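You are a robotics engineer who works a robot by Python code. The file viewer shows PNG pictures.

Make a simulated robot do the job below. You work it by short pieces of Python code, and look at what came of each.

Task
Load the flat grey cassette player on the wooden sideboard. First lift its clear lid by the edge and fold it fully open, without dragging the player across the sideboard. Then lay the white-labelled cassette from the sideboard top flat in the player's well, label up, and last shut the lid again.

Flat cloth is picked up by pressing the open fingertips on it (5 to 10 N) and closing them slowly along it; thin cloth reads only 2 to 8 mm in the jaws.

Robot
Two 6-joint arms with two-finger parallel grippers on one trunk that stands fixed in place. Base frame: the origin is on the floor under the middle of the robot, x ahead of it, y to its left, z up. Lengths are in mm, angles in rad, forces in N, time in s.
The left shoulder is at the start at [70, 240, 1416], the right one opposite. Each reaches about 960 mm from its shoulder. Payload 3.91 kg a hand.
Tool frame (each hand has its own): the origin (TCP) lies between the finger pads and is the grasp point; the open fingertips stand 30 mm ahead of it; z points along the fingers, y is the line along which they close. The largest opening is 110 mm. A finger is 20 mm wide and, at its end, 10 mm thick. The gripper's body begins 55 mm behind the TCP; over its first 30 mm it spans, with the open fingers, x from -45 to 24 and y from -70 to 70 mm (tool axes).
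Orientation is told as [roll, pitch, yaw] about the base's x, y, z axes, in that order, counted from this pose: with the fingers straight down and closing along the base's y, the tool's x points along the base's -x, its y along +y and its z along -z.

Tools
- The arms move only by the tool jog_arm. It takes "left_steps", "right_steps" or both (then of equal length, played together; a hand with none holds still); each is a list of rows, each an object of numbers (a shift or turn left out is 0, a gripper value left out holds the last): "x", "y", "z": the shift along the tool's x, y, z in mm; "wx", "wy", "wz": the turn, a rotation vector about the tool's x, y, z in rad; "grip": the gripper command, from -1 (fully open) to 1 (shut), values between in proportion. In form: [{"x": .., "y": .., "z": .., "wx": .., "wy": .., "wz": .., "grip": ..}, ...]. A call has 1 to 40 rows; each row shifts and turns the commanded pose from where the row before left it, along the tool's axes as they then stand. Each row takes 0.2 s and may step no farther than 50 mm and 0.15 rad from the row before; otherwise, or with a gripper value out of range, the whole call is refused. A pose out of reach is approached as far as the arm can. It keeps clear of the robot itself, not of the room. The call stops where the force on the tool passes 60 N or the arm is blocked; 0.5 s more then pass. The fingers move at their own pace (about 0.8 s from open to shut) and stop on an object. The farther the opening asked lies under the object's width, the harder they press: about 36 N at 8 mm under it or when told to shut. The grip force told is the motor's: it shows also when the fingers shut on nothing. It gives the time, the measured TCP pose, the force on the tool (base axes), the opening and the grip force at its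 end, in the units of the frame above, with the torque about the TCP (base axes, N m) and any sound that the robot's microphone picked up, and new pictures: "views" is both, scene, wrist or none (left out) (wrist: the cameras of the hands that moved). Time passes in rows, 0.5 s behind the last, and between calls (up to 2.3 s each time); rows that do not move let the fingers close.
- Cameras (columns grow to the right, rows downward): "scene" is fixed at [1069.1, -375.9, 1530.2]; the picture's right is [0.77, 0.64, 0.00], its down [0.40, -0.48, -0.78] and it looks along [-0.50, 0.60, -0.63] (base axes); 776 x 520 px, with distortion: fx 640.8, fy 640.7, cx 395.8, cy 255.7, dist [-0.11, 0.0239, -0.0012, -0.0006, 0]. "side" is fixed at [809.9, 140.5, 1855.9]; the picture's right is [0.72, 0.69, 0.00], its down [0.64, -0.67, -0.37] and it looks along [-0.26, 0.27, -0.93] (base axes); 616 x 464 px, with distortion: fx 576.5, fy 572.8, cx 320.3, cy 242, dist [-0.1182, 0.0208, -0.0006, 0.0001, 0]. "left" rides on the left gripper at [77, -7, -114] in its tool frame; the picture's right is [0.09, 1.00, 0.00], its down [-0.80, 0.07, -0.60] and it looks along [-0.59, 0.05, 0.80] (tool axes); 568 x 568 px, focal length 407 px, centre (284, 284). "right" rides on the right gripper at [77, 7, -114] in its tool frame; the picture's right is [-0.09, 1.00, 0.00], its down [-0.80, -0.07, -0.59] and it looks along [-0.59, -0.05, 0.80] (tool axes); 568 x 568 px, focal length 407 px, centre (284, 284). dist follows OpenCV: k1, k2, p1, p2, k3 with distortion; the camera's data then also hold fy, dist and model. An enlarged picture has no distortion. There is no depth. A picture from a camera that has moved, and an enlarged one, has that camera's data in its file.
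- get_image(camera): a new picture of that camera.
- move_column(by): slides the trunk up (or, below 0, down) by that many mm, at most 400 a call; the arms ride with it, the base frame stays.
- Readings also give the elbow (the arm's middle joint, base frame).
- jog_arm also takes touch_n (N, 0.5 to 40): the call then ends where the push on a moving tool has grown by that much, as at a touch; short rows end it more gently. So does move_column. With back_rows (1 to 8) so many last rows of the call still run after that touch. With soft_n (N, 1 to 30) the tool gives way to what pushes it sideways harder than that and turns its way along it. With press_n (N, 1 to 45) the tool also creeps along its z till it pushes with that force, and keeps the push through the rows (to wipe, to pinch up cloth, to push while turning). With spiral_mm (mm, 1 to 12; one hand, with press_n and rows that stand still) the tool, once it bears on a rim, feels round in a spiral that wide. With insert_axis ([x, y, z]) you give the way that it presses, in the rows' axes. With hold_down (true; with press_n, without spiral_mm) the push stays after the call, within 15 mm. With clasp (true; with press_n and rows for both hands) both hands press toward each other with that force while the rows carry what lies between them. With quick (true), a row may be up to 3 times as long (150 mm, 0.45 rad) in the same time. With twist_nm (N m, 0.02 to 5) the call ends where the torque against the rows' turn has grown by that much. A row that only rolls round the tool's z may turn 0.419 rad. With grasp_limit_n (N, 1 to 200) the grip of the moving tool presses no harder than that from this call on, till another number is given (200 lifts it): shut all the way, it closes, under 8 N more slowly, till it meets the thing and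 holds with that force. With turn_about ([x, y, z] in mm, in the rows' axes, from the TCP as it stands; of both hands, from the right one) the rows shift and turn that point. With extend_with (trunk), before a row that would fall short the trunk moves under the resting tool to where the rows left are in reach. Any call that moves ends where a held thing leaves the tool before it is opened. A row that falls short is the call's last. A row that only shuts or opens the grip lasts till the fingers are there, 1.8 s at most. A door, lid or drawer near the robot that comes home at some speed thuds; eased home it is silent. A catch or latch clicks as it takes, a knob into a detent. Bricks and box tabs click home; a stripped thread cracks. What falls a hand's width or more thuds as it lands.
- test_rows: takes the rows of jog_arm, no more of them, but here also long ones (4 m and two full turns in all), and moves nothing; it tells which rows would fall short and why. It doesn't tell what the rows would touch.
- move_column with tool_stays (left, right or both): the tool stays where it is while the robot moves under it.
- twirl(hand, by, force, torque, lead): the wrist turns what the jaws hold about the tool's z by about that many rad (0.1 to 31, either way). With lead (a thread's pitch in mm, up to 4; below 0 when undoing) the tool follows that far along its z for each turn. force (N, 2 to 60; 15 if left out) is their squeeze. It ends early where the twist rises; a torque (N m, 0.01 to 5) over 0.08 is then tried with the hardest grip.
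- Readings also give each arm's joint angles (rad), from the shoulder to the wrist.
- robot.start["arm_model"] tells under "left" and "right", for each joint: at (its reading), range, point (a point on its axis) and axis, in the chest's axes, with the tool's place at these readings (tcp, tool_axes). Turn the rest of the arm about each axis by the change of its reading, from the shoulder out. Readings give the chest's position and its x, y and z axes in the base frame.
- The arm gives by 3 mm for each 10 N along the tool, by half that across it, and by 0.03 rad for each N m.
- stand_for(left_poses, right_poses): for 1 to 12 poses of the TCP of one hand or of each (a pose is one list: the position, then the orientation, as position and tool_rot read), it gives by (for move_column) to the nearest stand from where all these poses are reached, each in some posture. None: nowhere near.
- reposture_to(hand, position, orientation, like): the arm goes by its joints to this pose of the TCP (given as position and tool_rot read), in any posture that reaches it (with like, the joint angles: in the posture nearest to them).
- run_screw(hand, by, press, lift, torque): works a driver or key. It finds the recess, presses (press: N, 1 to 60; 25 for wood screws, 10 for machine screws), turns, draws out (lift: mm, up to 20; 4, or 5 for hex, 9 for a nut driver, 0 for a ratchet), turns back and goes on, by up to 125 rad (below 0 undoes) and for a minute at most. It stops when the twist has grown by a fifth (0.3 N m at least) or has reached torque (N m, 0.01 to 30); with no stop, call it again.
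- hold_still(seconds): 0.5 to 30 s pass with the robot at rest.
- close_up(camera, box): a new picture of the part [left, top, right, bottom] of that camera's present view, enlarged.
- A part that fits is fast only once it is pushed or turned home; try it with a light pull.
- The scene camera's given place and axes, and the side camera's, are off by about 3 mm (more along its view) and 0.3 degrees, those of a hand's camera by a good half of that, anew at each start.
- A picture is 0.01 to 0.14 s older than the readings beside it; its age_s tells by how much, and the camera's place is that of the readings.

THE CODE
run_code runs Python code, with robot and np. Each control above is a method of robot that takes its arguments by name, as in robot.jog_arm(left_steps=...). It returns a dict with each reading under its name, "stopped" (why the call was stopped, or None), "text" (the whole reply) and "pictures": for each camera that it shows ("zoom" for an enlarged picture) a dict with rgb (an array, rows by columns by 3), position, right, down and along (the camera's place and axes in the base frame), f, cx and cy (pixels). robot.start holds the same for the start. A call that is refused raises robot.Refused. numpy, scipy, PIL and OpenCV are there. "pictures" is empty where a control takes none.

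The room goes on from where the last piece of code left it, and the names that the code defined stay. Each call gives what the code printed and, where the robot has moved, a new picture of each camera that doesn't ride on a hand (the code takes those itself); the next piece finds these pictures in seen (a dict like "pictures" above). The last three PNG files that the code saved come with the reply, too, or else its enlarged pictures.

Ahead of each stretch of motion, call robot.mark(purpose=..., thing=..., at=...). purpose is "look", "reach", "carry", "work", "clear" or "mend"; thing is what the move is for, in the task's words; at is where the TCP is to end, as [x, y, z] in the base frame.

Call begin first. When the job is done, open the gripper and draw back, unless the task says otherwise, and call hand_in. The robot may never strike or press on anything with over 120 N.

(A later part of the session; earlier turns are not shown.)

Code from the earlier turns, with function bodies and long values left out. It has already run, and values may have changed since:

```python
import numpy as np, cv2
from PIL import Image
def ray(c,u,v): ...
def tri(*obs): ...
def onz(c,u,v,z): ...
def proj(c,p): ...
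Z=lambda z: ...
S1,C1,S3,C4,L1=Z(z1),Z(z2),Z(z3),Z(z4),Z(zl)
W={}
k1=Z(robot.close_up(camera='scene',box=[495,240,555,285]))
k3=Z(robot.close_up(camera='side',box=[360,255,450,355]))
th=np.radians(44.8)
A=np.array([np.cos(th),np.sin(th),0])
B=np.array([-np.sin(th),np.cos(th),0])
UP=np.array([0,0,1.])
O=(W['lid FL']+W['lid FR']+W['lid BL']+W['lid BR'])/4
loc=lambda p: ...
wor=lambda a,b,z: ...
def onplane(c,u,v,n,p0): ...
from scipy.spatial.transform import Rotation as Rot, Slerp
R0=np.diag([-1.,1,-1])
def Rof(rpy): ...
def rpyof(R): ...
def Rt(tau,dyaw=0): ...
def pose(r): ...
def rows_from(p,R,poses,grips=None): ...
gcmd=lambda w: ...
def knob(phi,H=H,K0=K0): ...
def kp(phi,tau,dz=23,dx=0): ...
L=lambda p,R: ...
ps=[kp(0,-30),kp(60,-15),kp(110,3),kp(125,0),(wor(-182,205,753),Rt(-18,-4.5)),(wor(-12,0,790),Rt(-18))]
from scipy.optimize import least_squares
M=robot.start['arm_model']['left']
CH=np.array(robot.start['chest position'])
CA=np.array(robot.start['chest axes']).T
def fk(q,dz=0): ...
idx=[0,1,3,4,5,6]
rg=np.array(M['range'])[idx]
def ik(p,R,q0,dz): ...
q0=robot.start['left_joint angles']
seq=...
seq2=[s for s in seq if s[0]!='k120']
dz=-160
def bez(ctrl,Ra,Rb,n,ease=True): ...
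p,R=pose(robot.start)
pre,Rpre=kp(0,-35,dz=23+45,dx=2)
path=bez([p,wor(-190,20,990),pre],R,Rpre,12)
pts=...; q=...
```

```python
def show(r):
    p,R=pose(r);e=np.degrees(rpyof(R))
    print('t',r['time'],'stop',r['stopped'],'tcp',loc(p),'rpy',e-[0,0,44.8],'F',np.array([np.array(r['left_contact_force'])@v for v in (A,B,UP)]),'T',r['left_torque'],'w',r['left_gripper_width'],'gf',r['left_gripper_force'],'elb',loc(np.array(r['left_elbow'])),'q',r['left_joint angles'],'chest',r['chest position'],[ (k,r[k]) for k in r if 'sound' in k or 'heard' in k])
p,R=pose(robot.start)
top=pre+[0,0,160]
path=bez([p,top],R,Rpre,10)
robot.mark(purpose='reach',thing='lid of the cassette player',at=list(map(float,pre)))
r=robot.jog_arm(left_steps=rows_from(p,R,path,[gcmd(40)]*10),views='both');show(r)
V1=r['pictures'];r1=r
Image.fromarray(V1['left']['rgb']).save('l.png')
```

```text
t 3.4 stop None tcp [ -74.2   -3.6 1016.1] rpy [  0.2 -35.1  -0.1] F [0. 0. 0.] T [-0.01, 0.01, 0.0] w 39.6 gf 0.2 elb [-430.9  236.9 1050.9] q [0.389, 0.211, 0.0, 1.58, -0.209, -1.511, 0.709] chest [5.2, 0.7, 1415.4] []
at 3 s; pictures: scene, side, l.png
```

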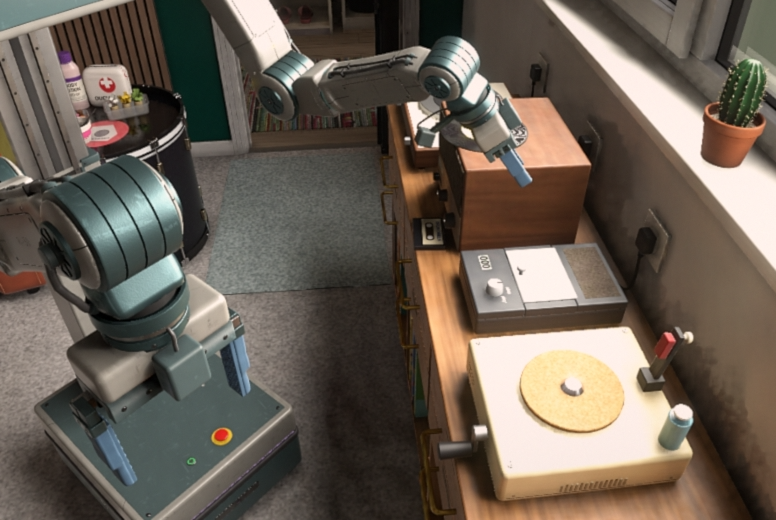

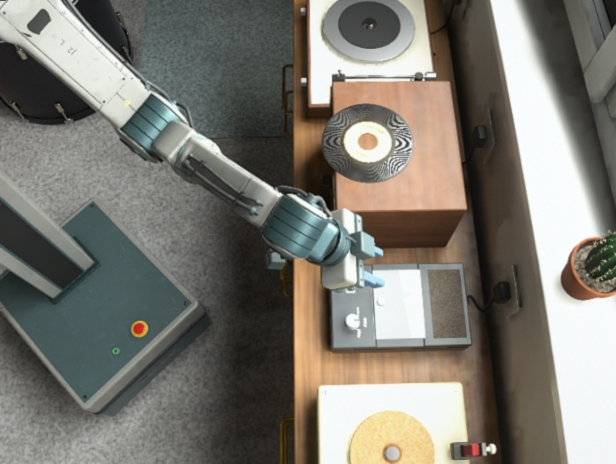

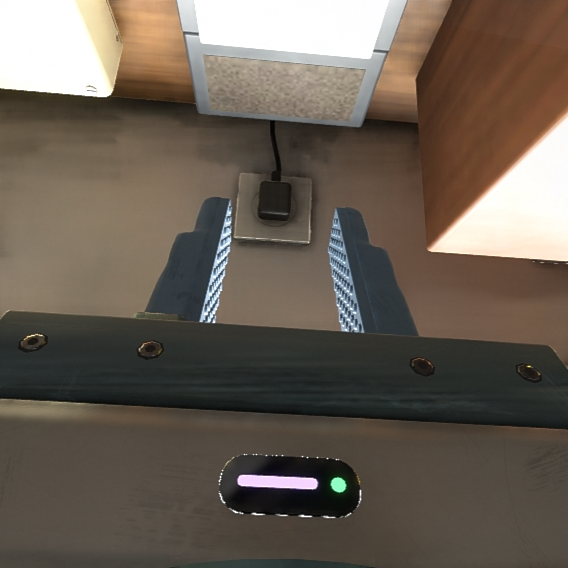

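```python
r=robot.move_column(by=-160);show(r);r2=r
V2=robot.get_image(camera='left')['pictures']['left']
Image.fromarray(V2['rgb']).save('l.png')
zk=Z(robot.close_up(camera='left',box=[190,60,390,260]));Image.fromarray(zk['rgb']).save('z.png')
zs=Z(robot.close_up(camera='scene',box=[450,190,600,310]));Image.fromarray(zs['rgb']).save('z2.png')
print(proj(zk,wor(-36,0,797)),proj(V2,wor(-36,0,797)))
print(r['text'])
```

```text
t 6.1 stop None tcp [-74.9  -1.7 856.7] rpy [  0.2 -35.1  -0.1] F [-0.5 -0.1  0.5] T [0.03, 0.0, 0.02] w 39.6 gf 0.1 elb [-431.   236.9  892.9] q [0.389, 0.211, 0.0, 1.581, -0.209, -1.513, 0.709] chest [4.2, 1.2, 1255.8] []
[285.4 345.9] [290.5 181.8]
time: 6.1
left_position: [660.5, 407.1, 856.7]
left_tool_rot: [0.003, -0.612, 0.78]
left_contact_force: [-0.3, -0.4, 0.5]
left_torque: [0.03, 0.0, 0.02]
left_gripper_width: 39.6
left_gripper_force: 0.1
left_joint angles: [0.389, 0.211, 0.0, 1.581, -0.209, -1.513, 0.709]
left_elbow: [239.7, 325.5, 892.9]
right_position: [725.2, -240.0, 942.4]
right_tool_rot: [-0.003, 0.001, -0.001]
right_contact_force: [0.8, 0.1, 0.4]
right_torque: [0.0, 0.03, -0.02]
right_gripper_width: 110.1
right_gripper_force: 0.1
right_joint angles: [0.84, 0.0, 0.0, 1.183, -0.002, -2.019, 0.0]
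right_elbow: [389.0, -241.3, 995.5]
trunk travel left (down, up): [-751.0, 189.0]
chest position: [4.2, 1.2, 1255.8]
chest axes: [[1.0, 0.0, -0.0033], [0.0, 1.0, -0.0004], [0.0033, 0.0004, 1.0]]
at 6 s; pictures: scene, side, l.png, z.png, z2.png
```

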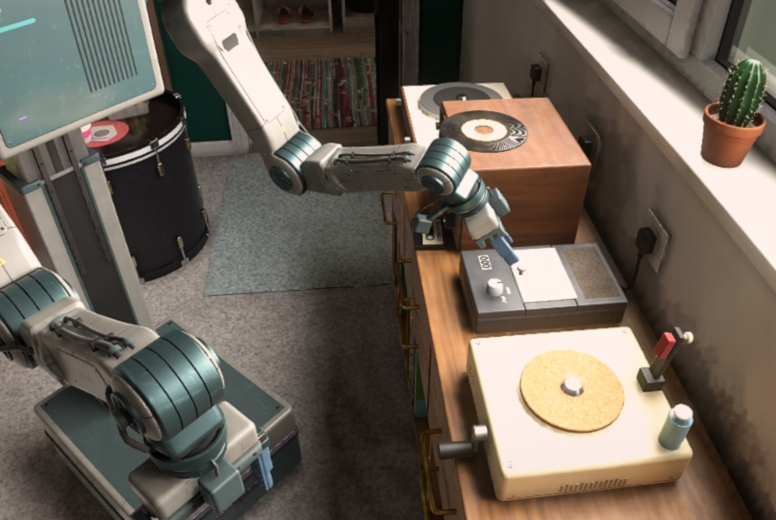

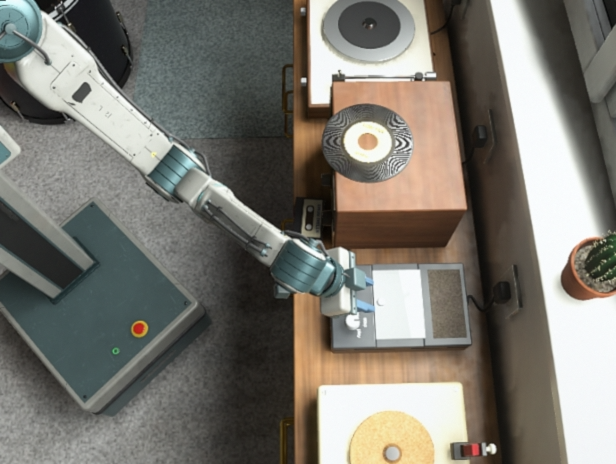

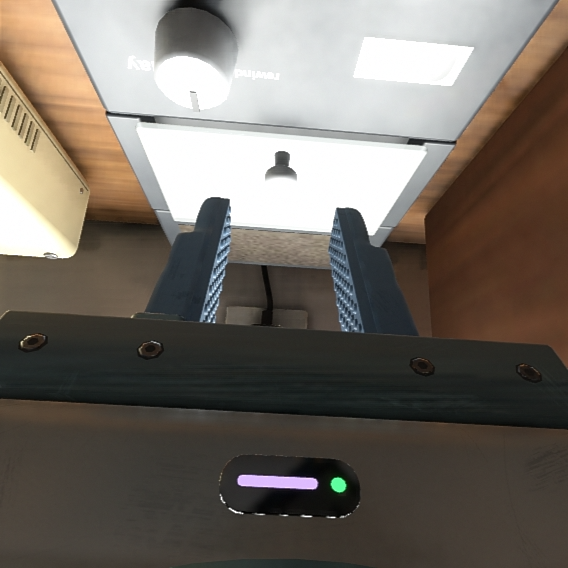

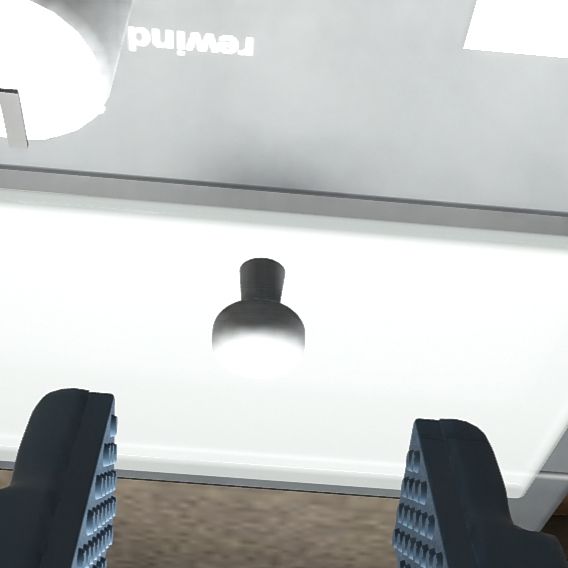

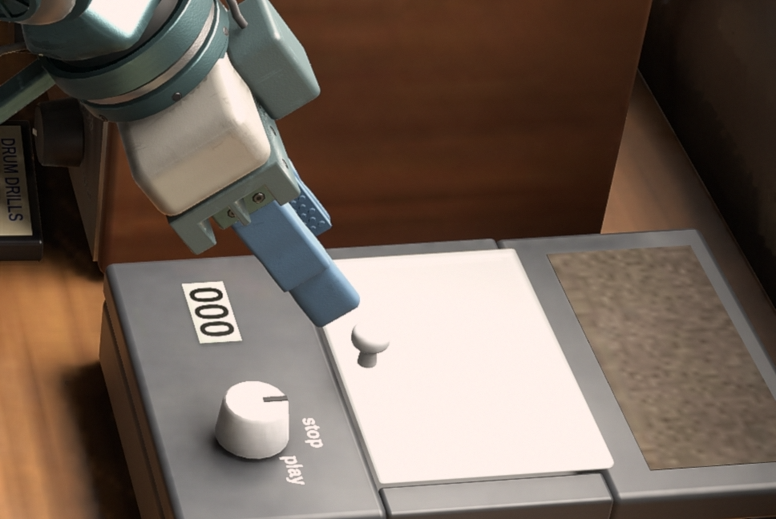

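```python
p,R=pose(r2)
zs=Z(robot.close_up(camera='scene',box=[480,220,560,280]))
zd=Z(robot.close_up(camera='side',box=[335,265,410,325]))
def overlay(c,p,R,w,name,extra=[]):
    im=np.ascontiguousarray(c['rgb'].copy())
    for s in (-1,1):
        cs=[p+R@np.array([x,s*y,30]) for x,y in ((10,w/2),(10,w/2+10),(-10,w/2+10),(-10,w/2))]
        for i in range(4):
            a,b=proj(c,cs[i]),proj(c,cs[(i+1)%4]);d=proj(c,cs[i]-20*R[:,2])
            cv2.line(im,tuple(np.round(a).astype(int)),tuple(np.round(b).astype(int)),(255,0,0),1)
            cv2.line(im,tuple(np.round(a).astype(int)),tuple(np.round(d).astype(int)),(0,255,0),1)
    for e in extra: cv2.circle(im,tuple(np.round(proj(c,e)).astype(int)),3,(255,0,255),1)
    Image.fromarray(im).save(name)
for c,n in ((zk,'a.png'),(zs,'b.png'),(zd,'c.png')): overlay(c,p,R,39.6,n,[wor(-36,0,797)])
print(zk['f'],zs['f'],zd['f'])
pk,e=tri((zk,258.5,340),(k1,348.5,321),(k3,196.5,214.5));print(loc(pk),e)
for n,(u,v) in {'lid FL':(426,149),'lid FR':(137,126),'cnt1':(475,47),'cnt2':(353,77)}.items():
    pk,e=tri((V2,u,v),*pts[n]);print(n,loc(pk),e,loc(W[n]),loc(onz(V2,u,v,W[n][2])))
```

```text
1157.0 5501.3 4377.2
[-36.6  -2.3 798.2] [2.6, 0.6, 2.0]
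Traceback (most recent call last):
  File "code13", line 18, in <module>
    pk,e=tri((V2,u,v),*pts[n]);print(n,loc(pk),e,loc(W[n]),loc(onz(V2,u,v,W[n][2])))
                       ~~~^^^
TypeError: list indices must be integers or slices, not str
at 6 s; pictures: a.png, b.png, c.png
```

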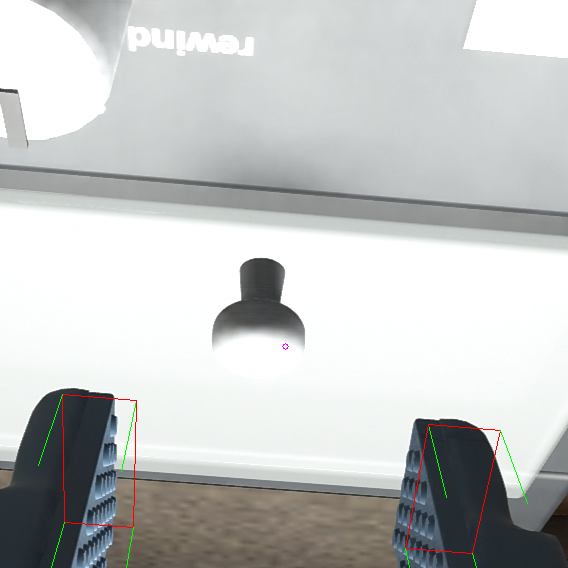

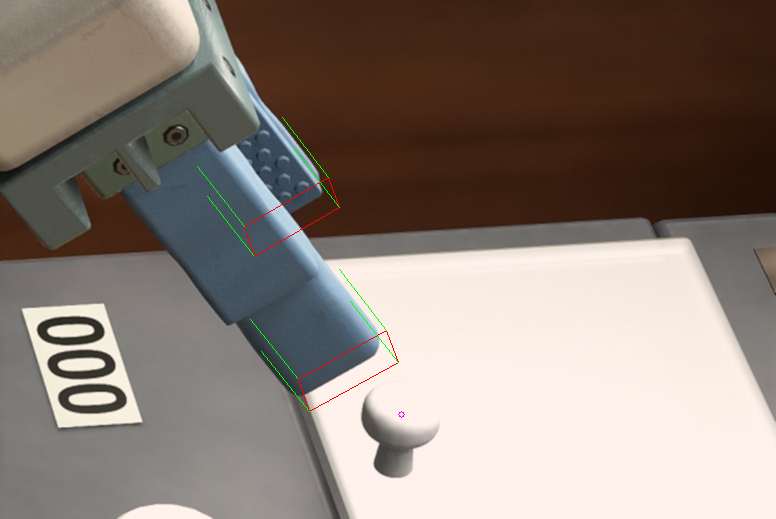

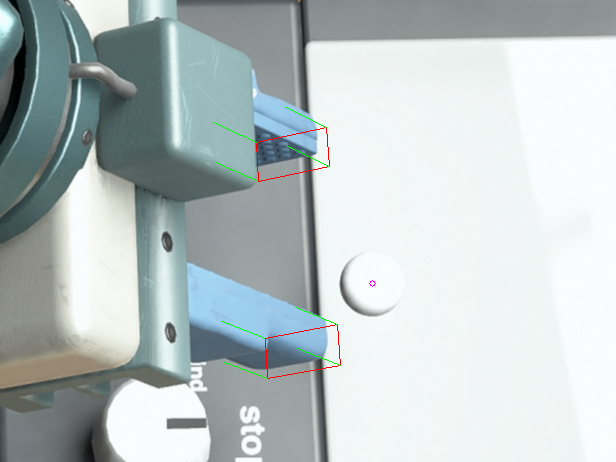

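```python
O0=O.copy();DF=1.8*A-2.3*B-1.0*UP   # fixed stereo -> robot frame
O=O0+DF*[1,1,0]
H=np.array([46.,779.5]);K0=np.array([-36.,796.])
def kp(phi,tau,dz=23,dx=2):
    k=knob(phi,H,K0);R=Rt(tau);return wor(k[0],0,k[1])-R@np.array([dx,0,dz]),R
cur=pose(r2)
LOG=[]
def go(path,grips=None,**kw):
    global cur
    r=robot.jog_arm(left_steps=rows_from(*cur,path,grips),**kw)
    cur=path[-1] if not r['stopped'] else pose(r)
    show(r);print('   nominal',loc(cur[0]),'meas-nom',loc(pose(r)[0])-loc(cur[0]));LOG.append((cur,r))
    if r['stopped'] or 'sound' in r['text'] or 'hear' in r['text']: print(r['text'])
    return r
g=kp(0,-35)
robot.mark(purpose='reach',thing='edge of the clear lid',at=list(map(float,g[0])))
path=bez([cur[0],g[0]],cur[1],g[1],5)
r=go(path+[g],[gcmd(30)]*5+[1],grasp_limit_n=6,views='wrist')
zk=Z(robot.close_up(camera='left',box=[190,120,390,320]))
zs=Z(robot.close_up(camera='scene',box=[480,230,590,310]))
zd=Z(robot.close_up(camera='side',box=[315,245,485,375]))
```

```text
t 8.8 stop None tcp [-47.8  -1.5 815.3] rpy [  0.1 -35.   -0.1] F [0.1 3.  0.7] T [0.01, 0.02, 0.02] w 15.8 gf 3.9 elb [-422.   237.2  897.2] q [0.415, 0.227, 0.0, 1.415, -0.195, -1.374, 0.733] chest [4.0, 1.5, 1255.7] []
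   nominal [-47.6   0.  816. ] meas-nom [-0.2 -1.5 -0.7]
at 9 s; pictures: scene, side, 036_zoom.png, 037_zoom.png, 038_zoom.png
```

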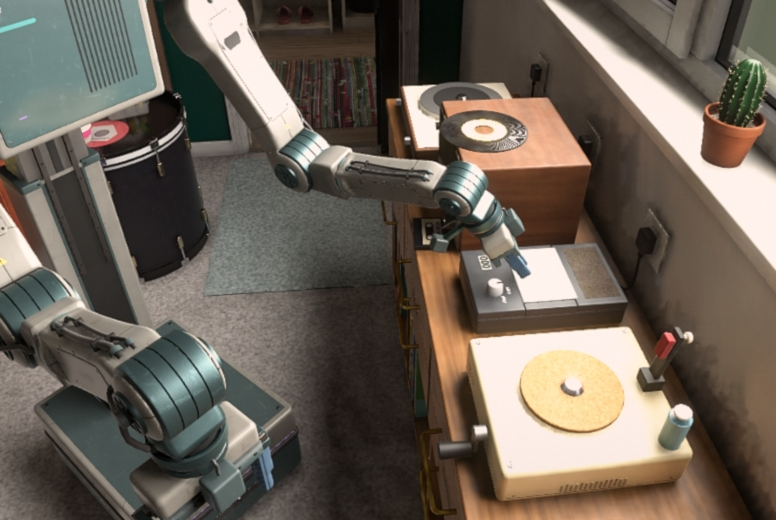

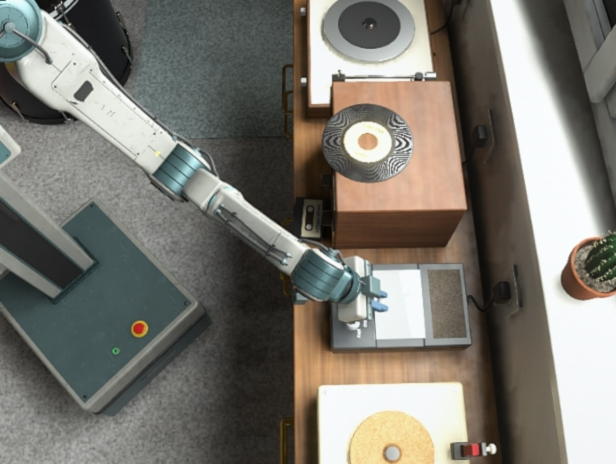

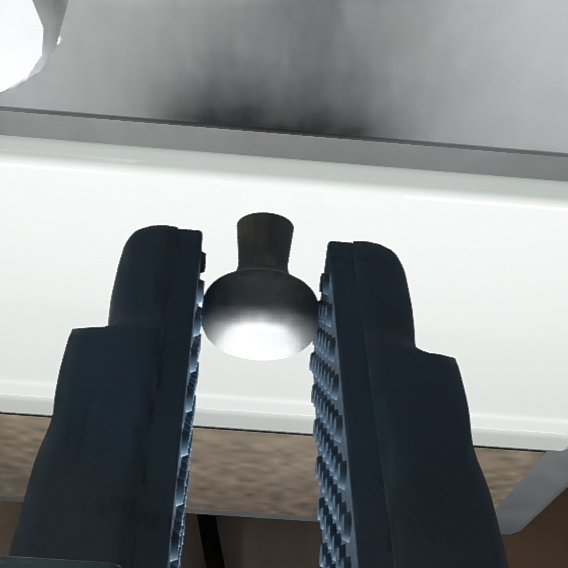

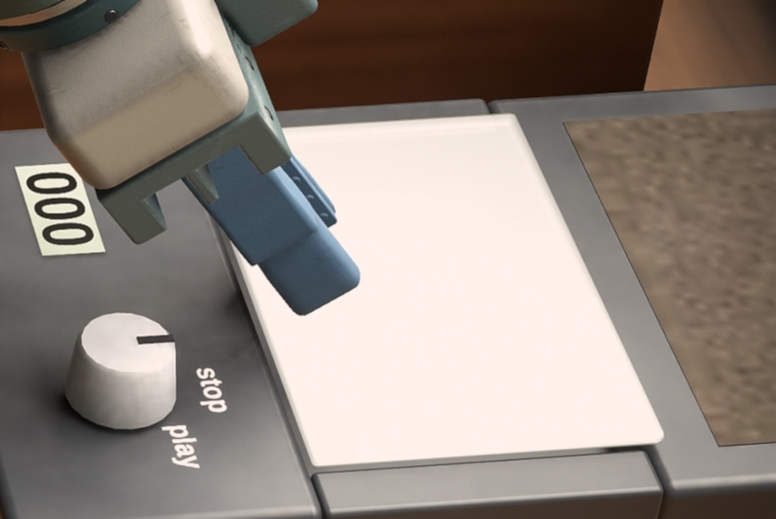

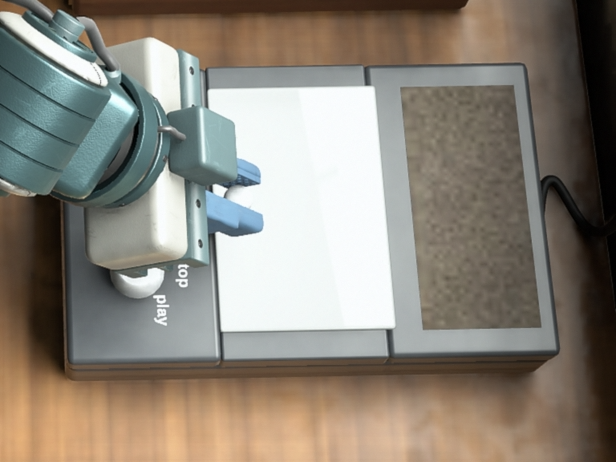

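```python
O=O+0.5*B
tauf=lambda phi:np.interp(phi,[0,60,95,110,120],[-35,-20,-12,-9,-9])
phis=[3,8,14,21,28,35,42,49,55]
path=[kp(f,tauf(f)) for f in phis]
robot.mark(purpose='work',thing='clear lid',at=list(map(float,kp(105,tauf(105))[0])))
r=go(path)
def looks():
    global zk,zs,zd
    zk=Z(robot.close_up(camera='left',box=[190,120,390,320]))
    zs=Z(robot.close_up(camera='scene',box=[480,190,650,330]))
    zd=Z(robot.close_up(camera='side',box=[315,245,485,375]))
looks()
```

```text
t 11.1 stop None tcp [  4.2   0.1 879.1] rpy [  0.2 -21.2  -0.3] F [-1.1 -1.3  1.6] T [-0.08, -0.03, -0.03] w 15.2 gf 6.8 elb [-346.1  214.2  956.9] q [0.651, 0.325, 0.0, 1.239, 0.044, -1.604, 0.625] chest [4.4, 1.0, 1255.7] []
   nominal [  6.   -0.  878.3] meas-nom [-1.8  0.1  0.8]
at 11 s; pictures: scene, side, 041_zoom.png, 042_zoom.png, 043_zoom.png
```

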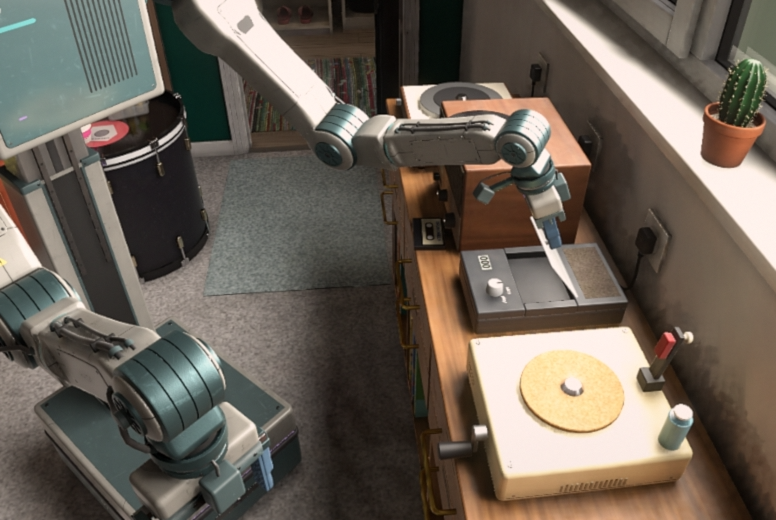

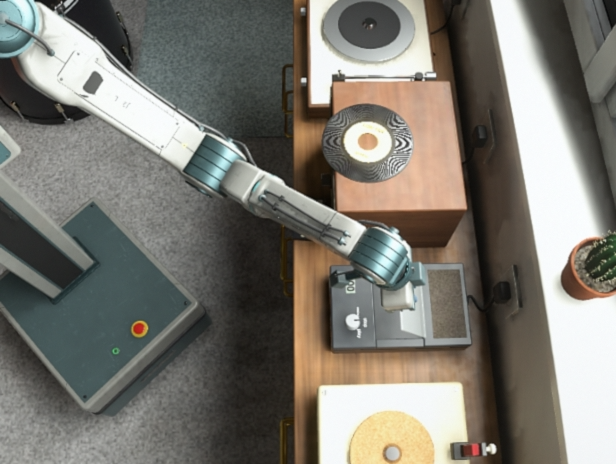

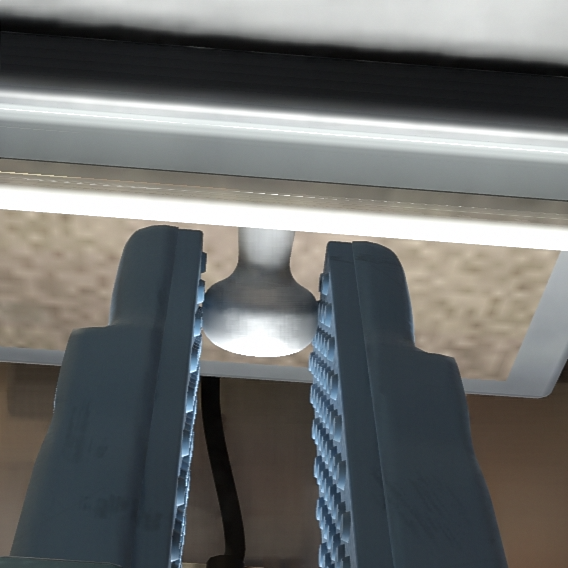

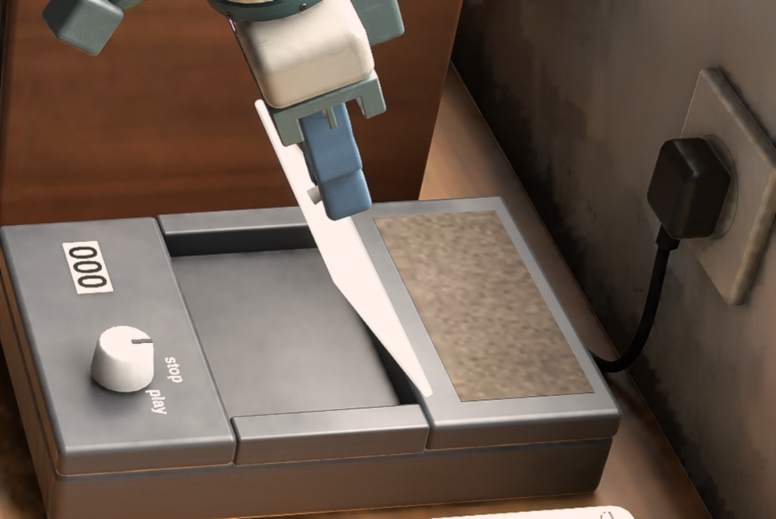

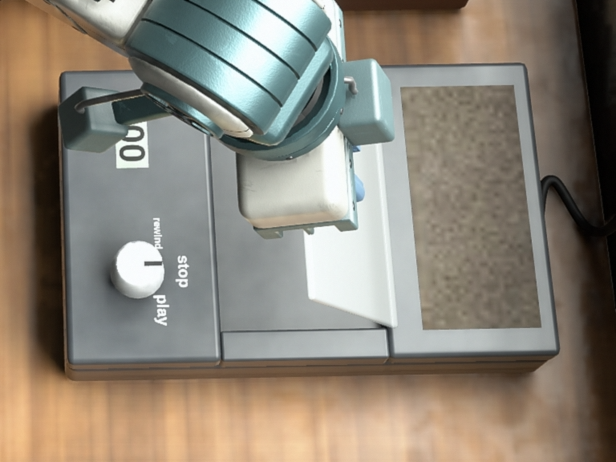

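```python
locf=lambda p:loc(p+DF+0.5*B)
for n,o in {'free':((zs,333,281),(zd,308,298)),'hinge':((zs,428,394),(zd,395,326))}.items():
    p_,e=tri(*o);print(n,locf(p_),e)
phis=[60,67,74,81,87,92,95,97]
path=[kp(f,tauf(f)) for f in phis]
print(robot.test_rows(left_steps=rows_from(*cur,path+[kp(f,tauf(f)) for f in (105,110,115,120)]))['text'])
r=go(path)
looks()
```

```text
free [-10.2 -69.1 856. ] [0.1, 0.1]
hinge [ 47.  -68.5 781.8] [0.4, 0.4]
every row is in reach
t 13.3 stop None tcp [ 68.   -0.9 884.1] rpy [  0.  -11.5  -0.1] F [-5.4  2.   4.2] T [-0.05, 0.08, 0.04] w 15.2 gf 6.8 elb [-284.6  175.5 1045.9] q [0.923, 0.361, 0.0, 0.763, 0.12, -1.538, 0.513] chest [3.9, -0.2, 1255.6] []
   nominal [ 69.7   0.  881.8] meas-nom [-1.7 -0.9  2.3]
at 13 s; pictures: scene, side, 047_zoom.png, 048_zoom.png, 049_zoom.png
```

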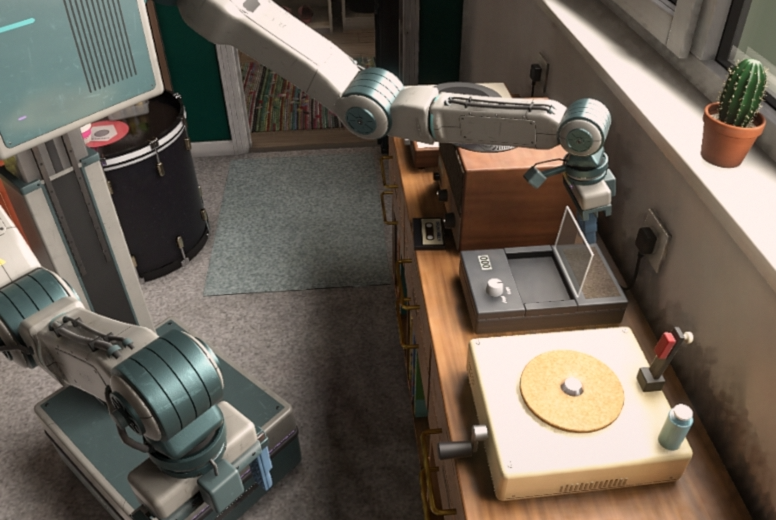

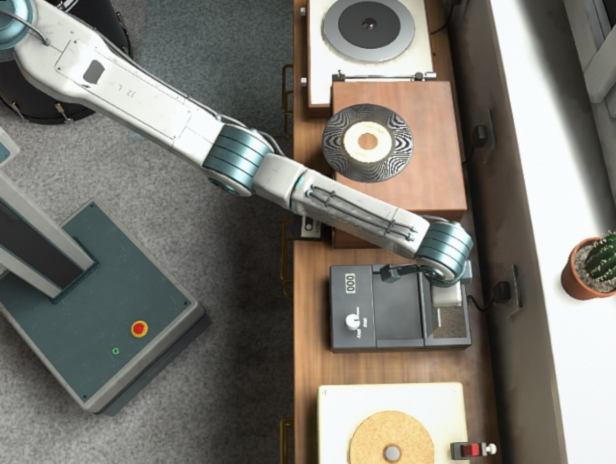

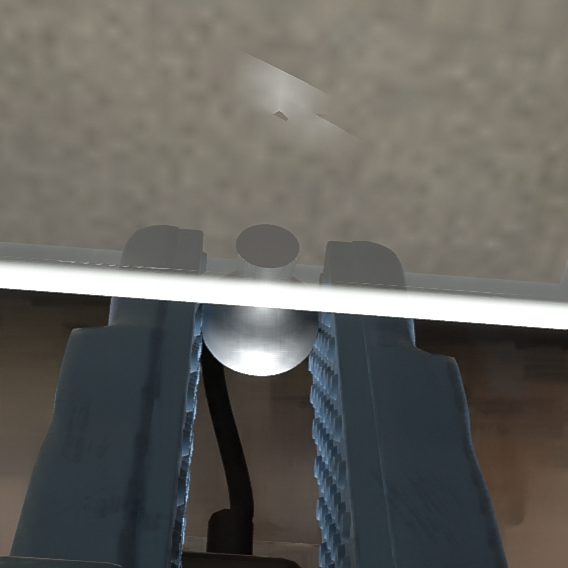

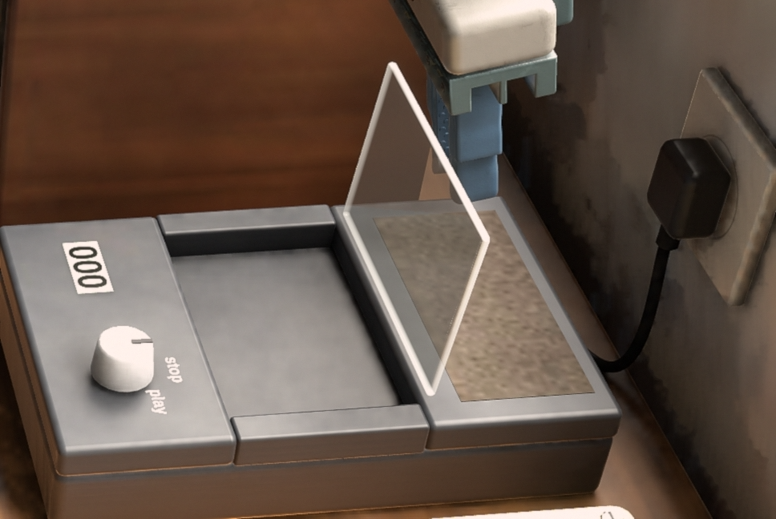

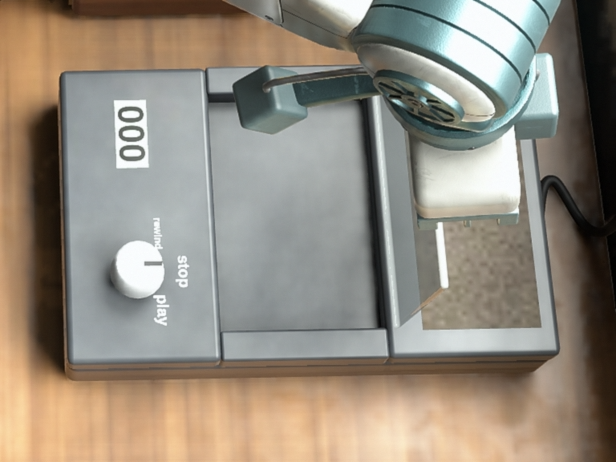

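```python
y1=Z(robot.close_up(camera='scene',box=[545,200,625,310]))
y2=Z(robot.close_up(camera='side',box=[405,295,475,350]))
for n,o in {'free':((zs,486,239),(zd,445,287)),'hinge':((zs,431,393),(zd,397,326))}.items():
    p_,e=tri(*o);print(n,locf(p_),e)
pl=O0+69*B
print(locf(onplane(zs,392,63,B,pl)),locf(onplane(zs,346,212,B,pl)))
p,R=pose(r)
print([loc(p+R@[10,0,z]) for z in (0,10,20,30)])
Image.fromarray(y1['rgb']).save('a.png');Image.fromarray(y2['rgb']).save('b.png')
V3=robot.get_image(camera='left')['pictures']['left'];Image.fromarray(V3['rgb']).save('l.png')
```

```text
free [ 55.8 -69.4 875.8] [0.5, 0.5]
hinge [ 48.1 -68.8 782.6] [0.6, 0.6]
[ 55.7  69.  875.5] [ 47.6  69.  782.7]
[array([ 58.2,  -0.8, 882.1]), array([ 60.2,  -0.8, 872.3]), array([ 62.2,  -0.8, 862.5]), array([ 64.1,  -0.8, 852.7])]
at 13 s; pictures: a.png, b.png, l.png
```

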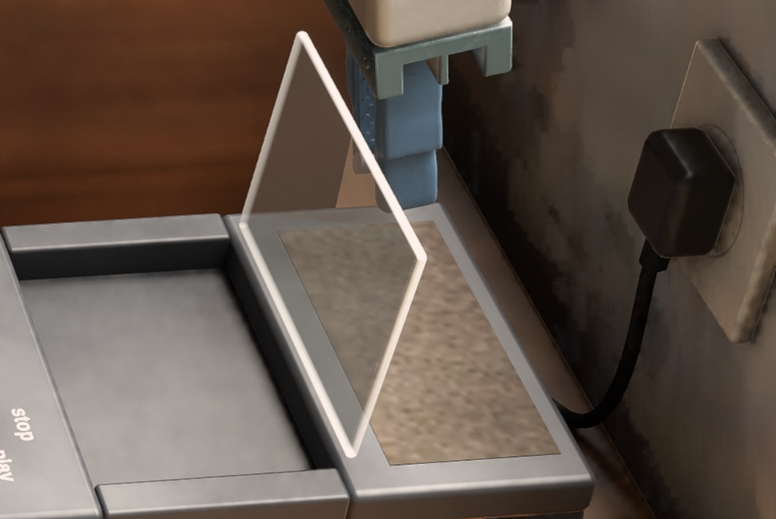

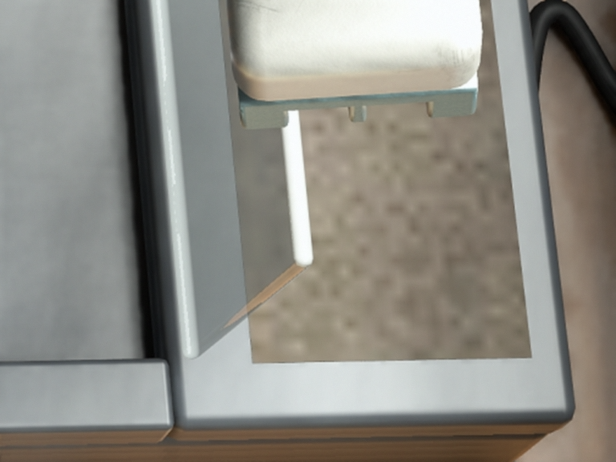

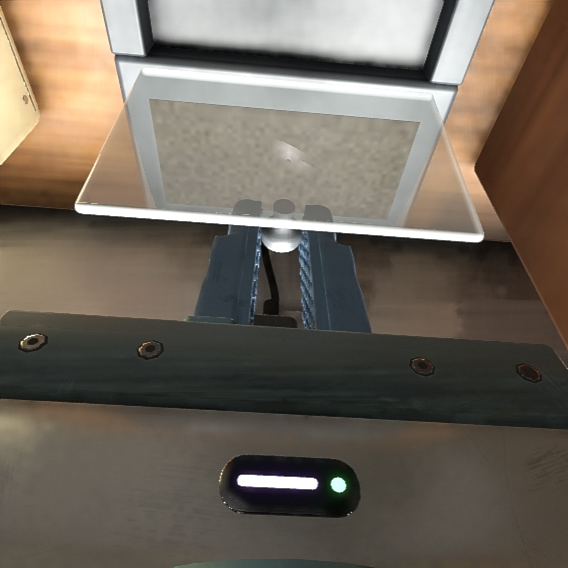

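```python
def hingeT(r):
    p,R=pose(r);F=np.array(r['left_contact_force']);T=np.array(r['left_torque'])
    return (T+np.cross((p-wor(47,0,781))/1000,F))@B
print([round(hingeT(x[1]),2) for x in LOG])
r=robot.hold_still(seconds=0.6);show(r);print(hingeT(r));print(r['text'])
```

```text
[np.float64(0.08), np.float64(-0.0), np.float64(-0.55)]
t 13.9 stop None tcp [ 68.1  -0.9 884.1] rpy [  0.  -11.3  -0.1] F [-6.1  2.4  4.7] T [-0.02, 0.15, 0.0] w 15.2 gf 6.1 elb [-286.   175.3 1041.2] q [0.925, 0.361, 0.0, 0.759, 0.119, -1.538, 0.513] chest [3.9, -0.1, 1255.6] []
-0.606272195967267
time: 13.9
left_position: [763.9, 508.4, 884.1]
left_tool_rot: [0.0, -0.198, 0.781]
left_contact_force: [-6.0, -2.6, 4.7]
left_mean force: [-5.36, -2.8, 4.26]
left_torque: [-0.02, 0.15, 0.0]
left_gripper_width: 15.2
left_gripper_force: 6.1
left_joint angles: [0.925, 0.361, 0.0, 0.759, 0.119, -1.538, 0.513]
left_elbow: [388.5, 384.0, 1041.2]
right_position: [724.3, -240.0, 943.1]
right_tool_rot: [-0.003, 0.001, -0.001]
right_contact_force: [-0.6, -0.2, -0.9]
right_mean force: [0.01, 0.13, -0.26]
right_torque: [0.03, 0.01, -0.01]
right_gripper_width: 110.1
right_gripper_force: 0.0
right_joint angles: [0.838, 0.0, 0.0, 1.182, -0.002, -2.018, 0.0]
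right_elbow: [387.1, -241.7, 996.1]
trunk travel left (down, up): [-751.0, 189.0]
chest position: [3.9, -0.1, 1255.6]
chest axes: [[1.0, 0.0, -0.0024], [0.0, 1.0, 0.0002], [0.0024, -0.0002, 1.0]]
at 14 s; pictures: scene, side
```

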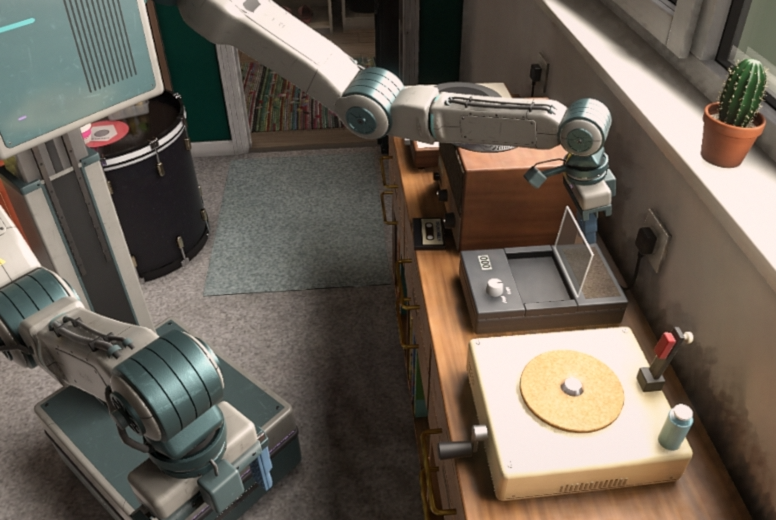

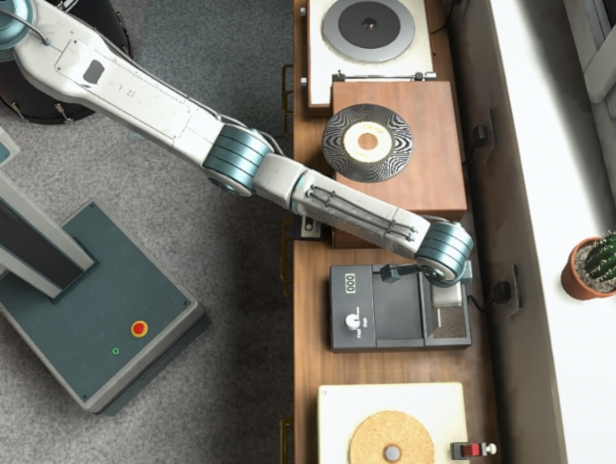

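```python
def fixh(c):
    c=dict(c);c['position']=c['position']+2.4*c['right']+0.8*c['down'];return c
def fixs(c):
    c=dict(c);c['position']=c['position']+DF+0.5*B;return c
cas={'lab1':((S3,245,111),(C4,235,221),(L1,378,121)),'lab2':((S3,351,117),(C4,357,219),(L1,459,257)),'lab3':((S3,336,333),(C4,375,385),(L1,188,442)),'lab4':((S3,228,326),(C4,246,386),(L1,99,327)),
'c1':((S3,198,97),(C4,177,213),(L1,356,37)),'c2':((S3,365,105),(C4,371,211),(L1,484,259)),'c3':((S3,348,347),(C4,390,395),(L1,183,462)),'c4':((S3,179,338),(C4,187,396),(L1,43,279))}
CW={}
for k,o in cas.items():
    oo=[(fixs(o[0][0]),*o[0][1:]),(fixs(o[1][0]),*o[1][1:]),(fixh(o[2][0]),*o[2][1:])]
    p_,e=tri(*oo);CW[k]=p_;print(k,loc(p_),e,loc(tri(*oo[:2])[0]))
cc=np.mean([CW[k] for k in ('c1','c2','c3','c4')],0);d=CW['lab1']+CW['lab2']-CW['lab3']-CW['lab4']+CW['c1']+CW['c2']-CW['c3']-CW['c4']
cyaw=np.degrees(np.arctan2(-d@A,d@B));print('centre',loc(cc),'yaw',cyaw)
n=d/np.linalg.norm(d);n[2]=0
print('thick',loc(onplane(fixs(C4),290,396,n,CW['c3'])),loc(onplane(fixs(C4),290,424,n,CW['c3'])))
# well
print('well top/floor left wall',[loc(onplane(fixs(zs),u,v,B,wor(0,69,0))) for u,v in ((164,236),(336,226),(172,256),(330,247))])
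# hand model for clearance
def handpts(w):
    P_=[]
    def box(x0,x1,y0,y1,z0,z1):
        for x in np.linspace(x0,x1,4):
            for y in np.linspace(y0,y1,6):
                for z in np.linspace(z0,z1,5):P_.append((x,y,z))
    for s in(-1,1): box(-10,10,s*w/2,s*(w/2+10),8,30);box(-11,11,s*w/2,s*(w/2+16),-55,8)
    box(-26,26,-72,72,-115,-55);box(-46,-20,-20,20,-105,-55);box(-42,42,-42,42,-240,-115);box(55,105,-27,13,-145,-100)
    return np.array(P_)
OBS={'radio':([-127,137,720],[114,425,921]),'record':([-144,195,918],[30,370,926]),'rknob':([-147,180,738],[-120,216,772]),'rknob2':([-147,262,738],[-120,300,772]),'lid':([46,-70,780],[58,70,877]),'player':([-134,-86,720],[136,86,778]),'dial':([-109,-54,778],[-77,-22,801]),'tt':([-160,-430,720],[110,-152,800])}
def clear(path,w,extra=None):
    hp=handpts(w)
    if extra is not None: hp=np.vstack([hp,extra])
    out={}
    for i in range(len(path)-1):
        for t in (0,.5,1):
            p=path[i][0]*(1-t)+path[i+1][0]*t;R=path[i+(t>0)][1]
            q=hp@R.T+p-O;q=np.c_[q@A,q@B,q[:,2]]
            for k,(lo,hi) in OBS.items():
                dd=np.linalg.norm(np.maximum(0,np.maximum(np.array(lo)-q,q-np.array(hi))),axis=1).min()
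                if dd<out.get(k,(1e9,))[0]: out[k]=(round(float(dd),1),i)
    return out
from scipy.interpolate import CubicSpline
def spl(wps,Ra,Rb,n,r0=0,r1=1):
    wps=np.array(wps);s=np.r_[0,np.cumsum(np.linalg.norm(np.diff(wps,axis=0),axis=1))];cs=CubicSpline(s/s[-1],wps,bc_type='natural')
    sl=Slerp([0,1],Rot.from_matrix([Ra,Rb]));out=[]
    for i in range(1,n+1):
        t=i/n;t=0.3*t+0.7*(3*t*t-2*t**3)
        out.append((cs(t),sl(np.clip((t-r0)/(r1-r0),0,1)).as_matrix()))
    return out
Rc=Rt(-14,cyaw);lc=loc(cc)
tip=wor(lc[0],lc[1],lc[2]-7.5);gc=tip-30*Rc[:,2];prec=gc-40*Rc[:,2]
rel=(cur[0]-1.0*A+1.0*UP,cur[1])
path=spl([rel[0],rel[0]+25*UP+0.5*A,wor(50,0,930),wor(-60,0,925),wor(-165,35,890),wor(-208,130,850),wor(-200,198,818),prec],rel[1],Rc,18,0.1,0.9)
for pp,RR in path: print(loc(pp))
print(clear([rel]+path,110),clear(path[1:],110))
print(robot.test_rows(left_steps=rows_from(*cur,[rel]+path))['text'])
```

```text
lab1 [-181.5  251.8  732.4] [0.7, 2.2, 2.8] [-182.8  252.8  730.8]
lab2 [-141.9  248.5  733. ] [0.4, 2.0, 2.4] [-142.9  249.2  731.6]
lab3 [-148.8  161.3  732.1] [0.7, 1.8, 2.5] [-150.   161.4  731.3]
lab4 [-188.6  164.4  732.2] [0.5, 2.2, 2.8] [-189.9  165.2  730.7]
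c1 [-199.6  258.7  731.5] [0.4, 2.4, 2.8] [-200.9  259.3  730.4]
c2 [-136.7  253.3  732.5] [0.3, 1.8, 2.0] [-137.5  254.6  730.7]
c3 [-144.8  156.1  731.7] [0.6, 1.8, 2.2] [-145.9  155.9  731.4]
c4 [-207.   161.1  731.3] [0.7, 2.6, 2.8] [-208.4  160.6  731.5]
centre [-172.   207.3  731.7] yaw -4.572509306666527
thick [-177.6  158.7  731.1] [-177.3  158.7  720. ]
well top/floor left wall [array([-47. ,  69. , 773.6]), array([ 43.7,  69. , 773.8]), array([-41.2,  69. , 759.8]), array([ 42.7,  69. , 759.8])]
[ 70.3  -0.  894.5]
[ 68.   0. 911.]
[ 53.1   0.  927.9]
[ 29.2  -0.4 938.5]
[ -0.4  -1.2 939.6]
[-34.5  -1.2 932.5]
[-71.1   1.  921.7]
[-107.6    7.3  911. ]
[-141.    19.3  900.1]
[-168.7   38.4  888.1]
[-188.9   64.5  874.7]
[-201.7   95.5  861.7]
[-207.8  128.3  850.5]
[-208.6  159.8  841.2]
[-205.3  184.2  830.5]
[-199.5  198.8  816.9]
[-193.4  205.4  802.6]
[-188.9  208.6  792.2]
{'radio': (29.1, 17), 'record': (27.3, 17), 'rknob': (40.3, 17), 'rknob2': (19.8, 17), 'lid': (1.5, 0), 'player': (70.5, 17), 'dial': (73.5, 9), 'tt': (101.1, 0)} {'radio': (29.1, 15), 'record': (27.3, 15), 'rknob': (40.3, 15), 'rknob2': (19.8, 15), 'lid': (6.8, 0), 'player': (70.5, 15), 'dial': (73.5, 7), 'tt': (117.9, 0)}
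every row is in reach
at 14 s; pictures: scene, side
```

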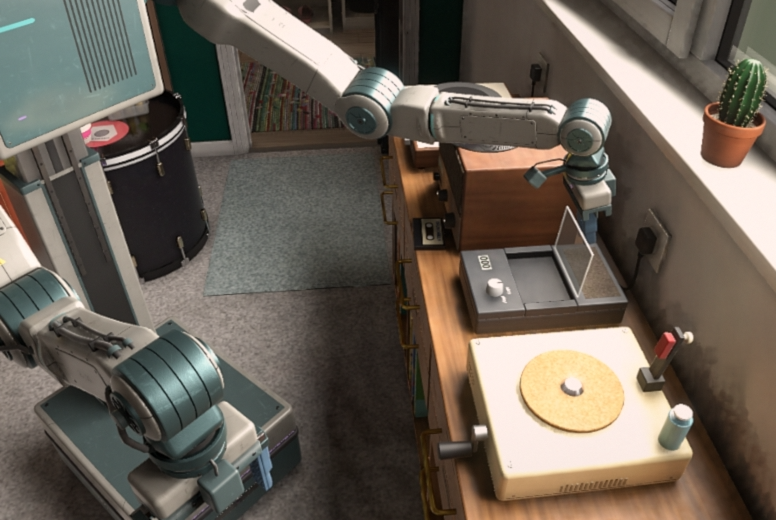

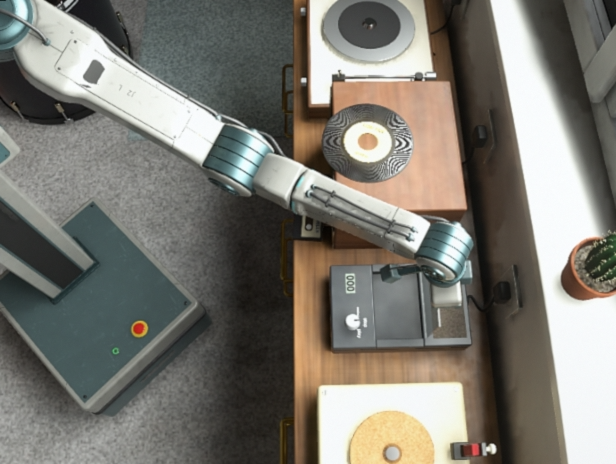

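```python
robot.mark(purpose='clear',thing='clear lid',at=list(map(float,rel[0])))
path_c=path
r=go([rel,rel],[None,gcmd(40)]);r_rel=r
zs=Z(robot.close_up(camera='scene',box=[480,190,650,330]))
zk=Z(robot.close_up(camera='left',box=[190,120,390,320]));zk_rel=zk
```

```text
t 15.0 stop None tcp [ 68.7  -0.1 883.3] rpy [ -0.1 -11.7  -0.2] F [1.  0.4 0.5] T [-0.01, -0.02, -0.02] w 39.8 gf 0.1 elb [-287.5  174.5 1037.9] q [0.916, 0.361, 0.0, 0.775, 0.119, -1.538, 0.517] chest [5.0, 0.6, 1255.9] []
   nominal [ 68.7   0.  882.8] meas-nom [-0.  -0.1  0.5]
at 15 s; pictures: scene, side, 059_zoom.png, 060_zoom.png
```

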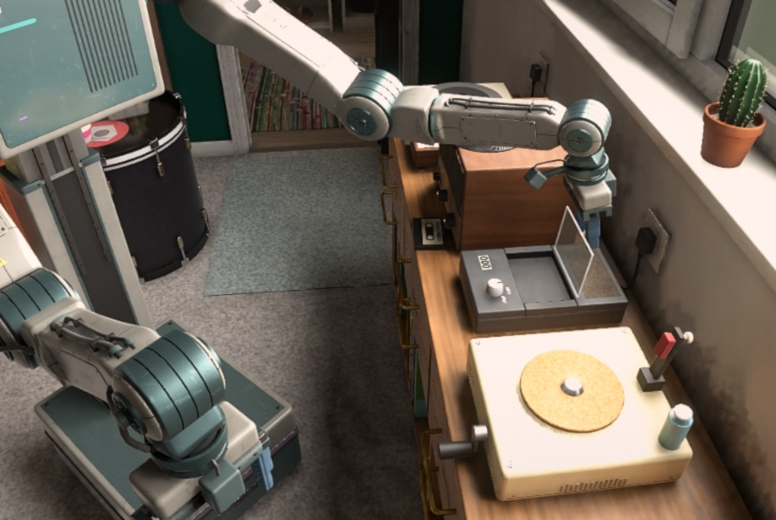

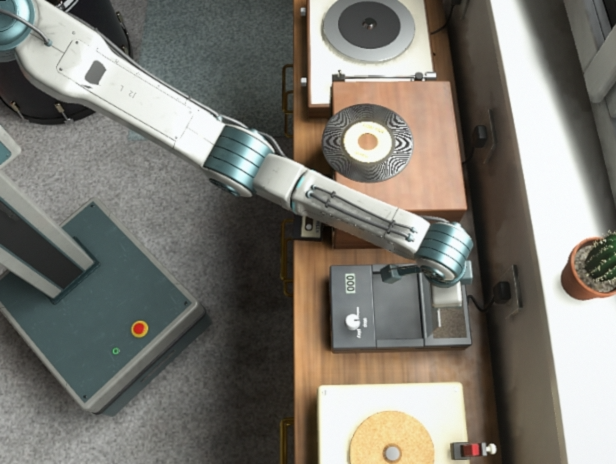

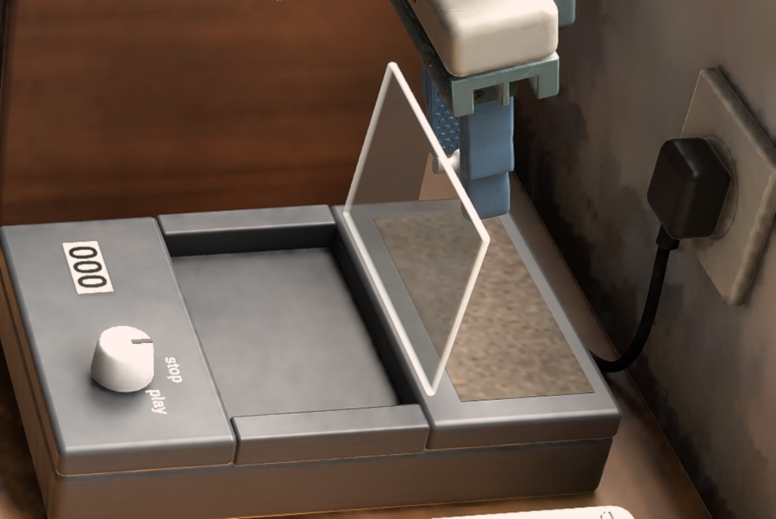

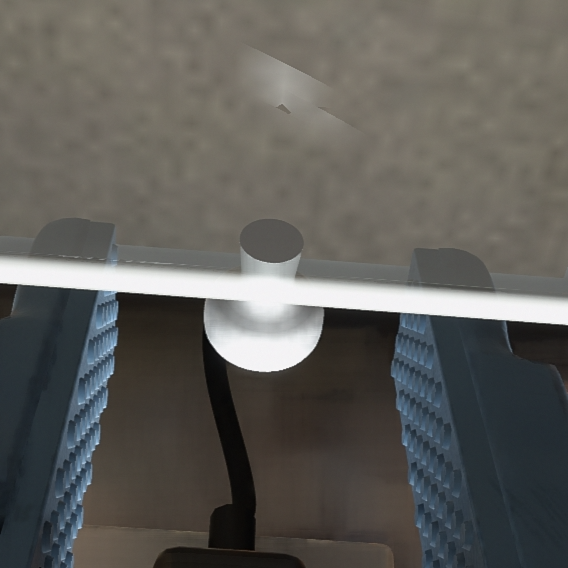

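```python
robot.mark(purpose='reach',thing='white-labelled cassette',at=list(map(float,gc)))
r=go(path_c,[None]*4+[-1]*14,grasp_limit_n=16,views='wrist');r_pre=r
V4=r['pictures']['left']
zk=Z(robot.close_up(camera='left',box=[100,40,470,410]))
zs=Z(robot.close_up(camera='scene',box=[380,160,510,270]))
zd=Z(robot.close_up(camera='side',box=[250,160,370,260]))
im=np.ascontiguousarray(zk['rgb'].copy())
for k in CW: cv2.circle(im,tuple(np.round(proj(fixh(zk),CW[k])).astype(int)),3,(255,0,0),1)
Image.fromarray(im).save('a.png');Image.fromarray(zs['rgb']).save('b.png');Image.fromarray(zd['rgb']).save('c.png')
print({k:proj(fixh(zk),CW[k]) for k in CW},zk['f'])
```

```text
t 19.3 stop None tcp [-186.9  207.   790.9] rpy [ -0.2 -14.   -4.5] F [0.6 0.1 0.3] T [0.06, 0.0, -0.01] w 109.8 gf 0.2 elb [-436.4  515.3  954.8] q [-0.155, 0.742, 0.0, 1.923, 0.539, -1.525, 0.934] chest [2.6, 1.3, 1254.6] []
   nominal [-188.9  208.6  792.2] meas-nom [ 2.  -1.6 -1.3]
{'lab1': array([434. , 212.9]), 'lab2': array([401.5, 312.4]), 'lab3': array([140.5, 289.1]), 'lab4': array([127.8, 184.8]), 'c1': array([472.5, 155.1]), 'c2': array([413.2, 322.4]), 'c3': array([127.3, 296.6]), 'c4': array([102.8, 120.9])} 625.4
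at 19 s; pictures: scene, side, a.png, b.png, c.png
```

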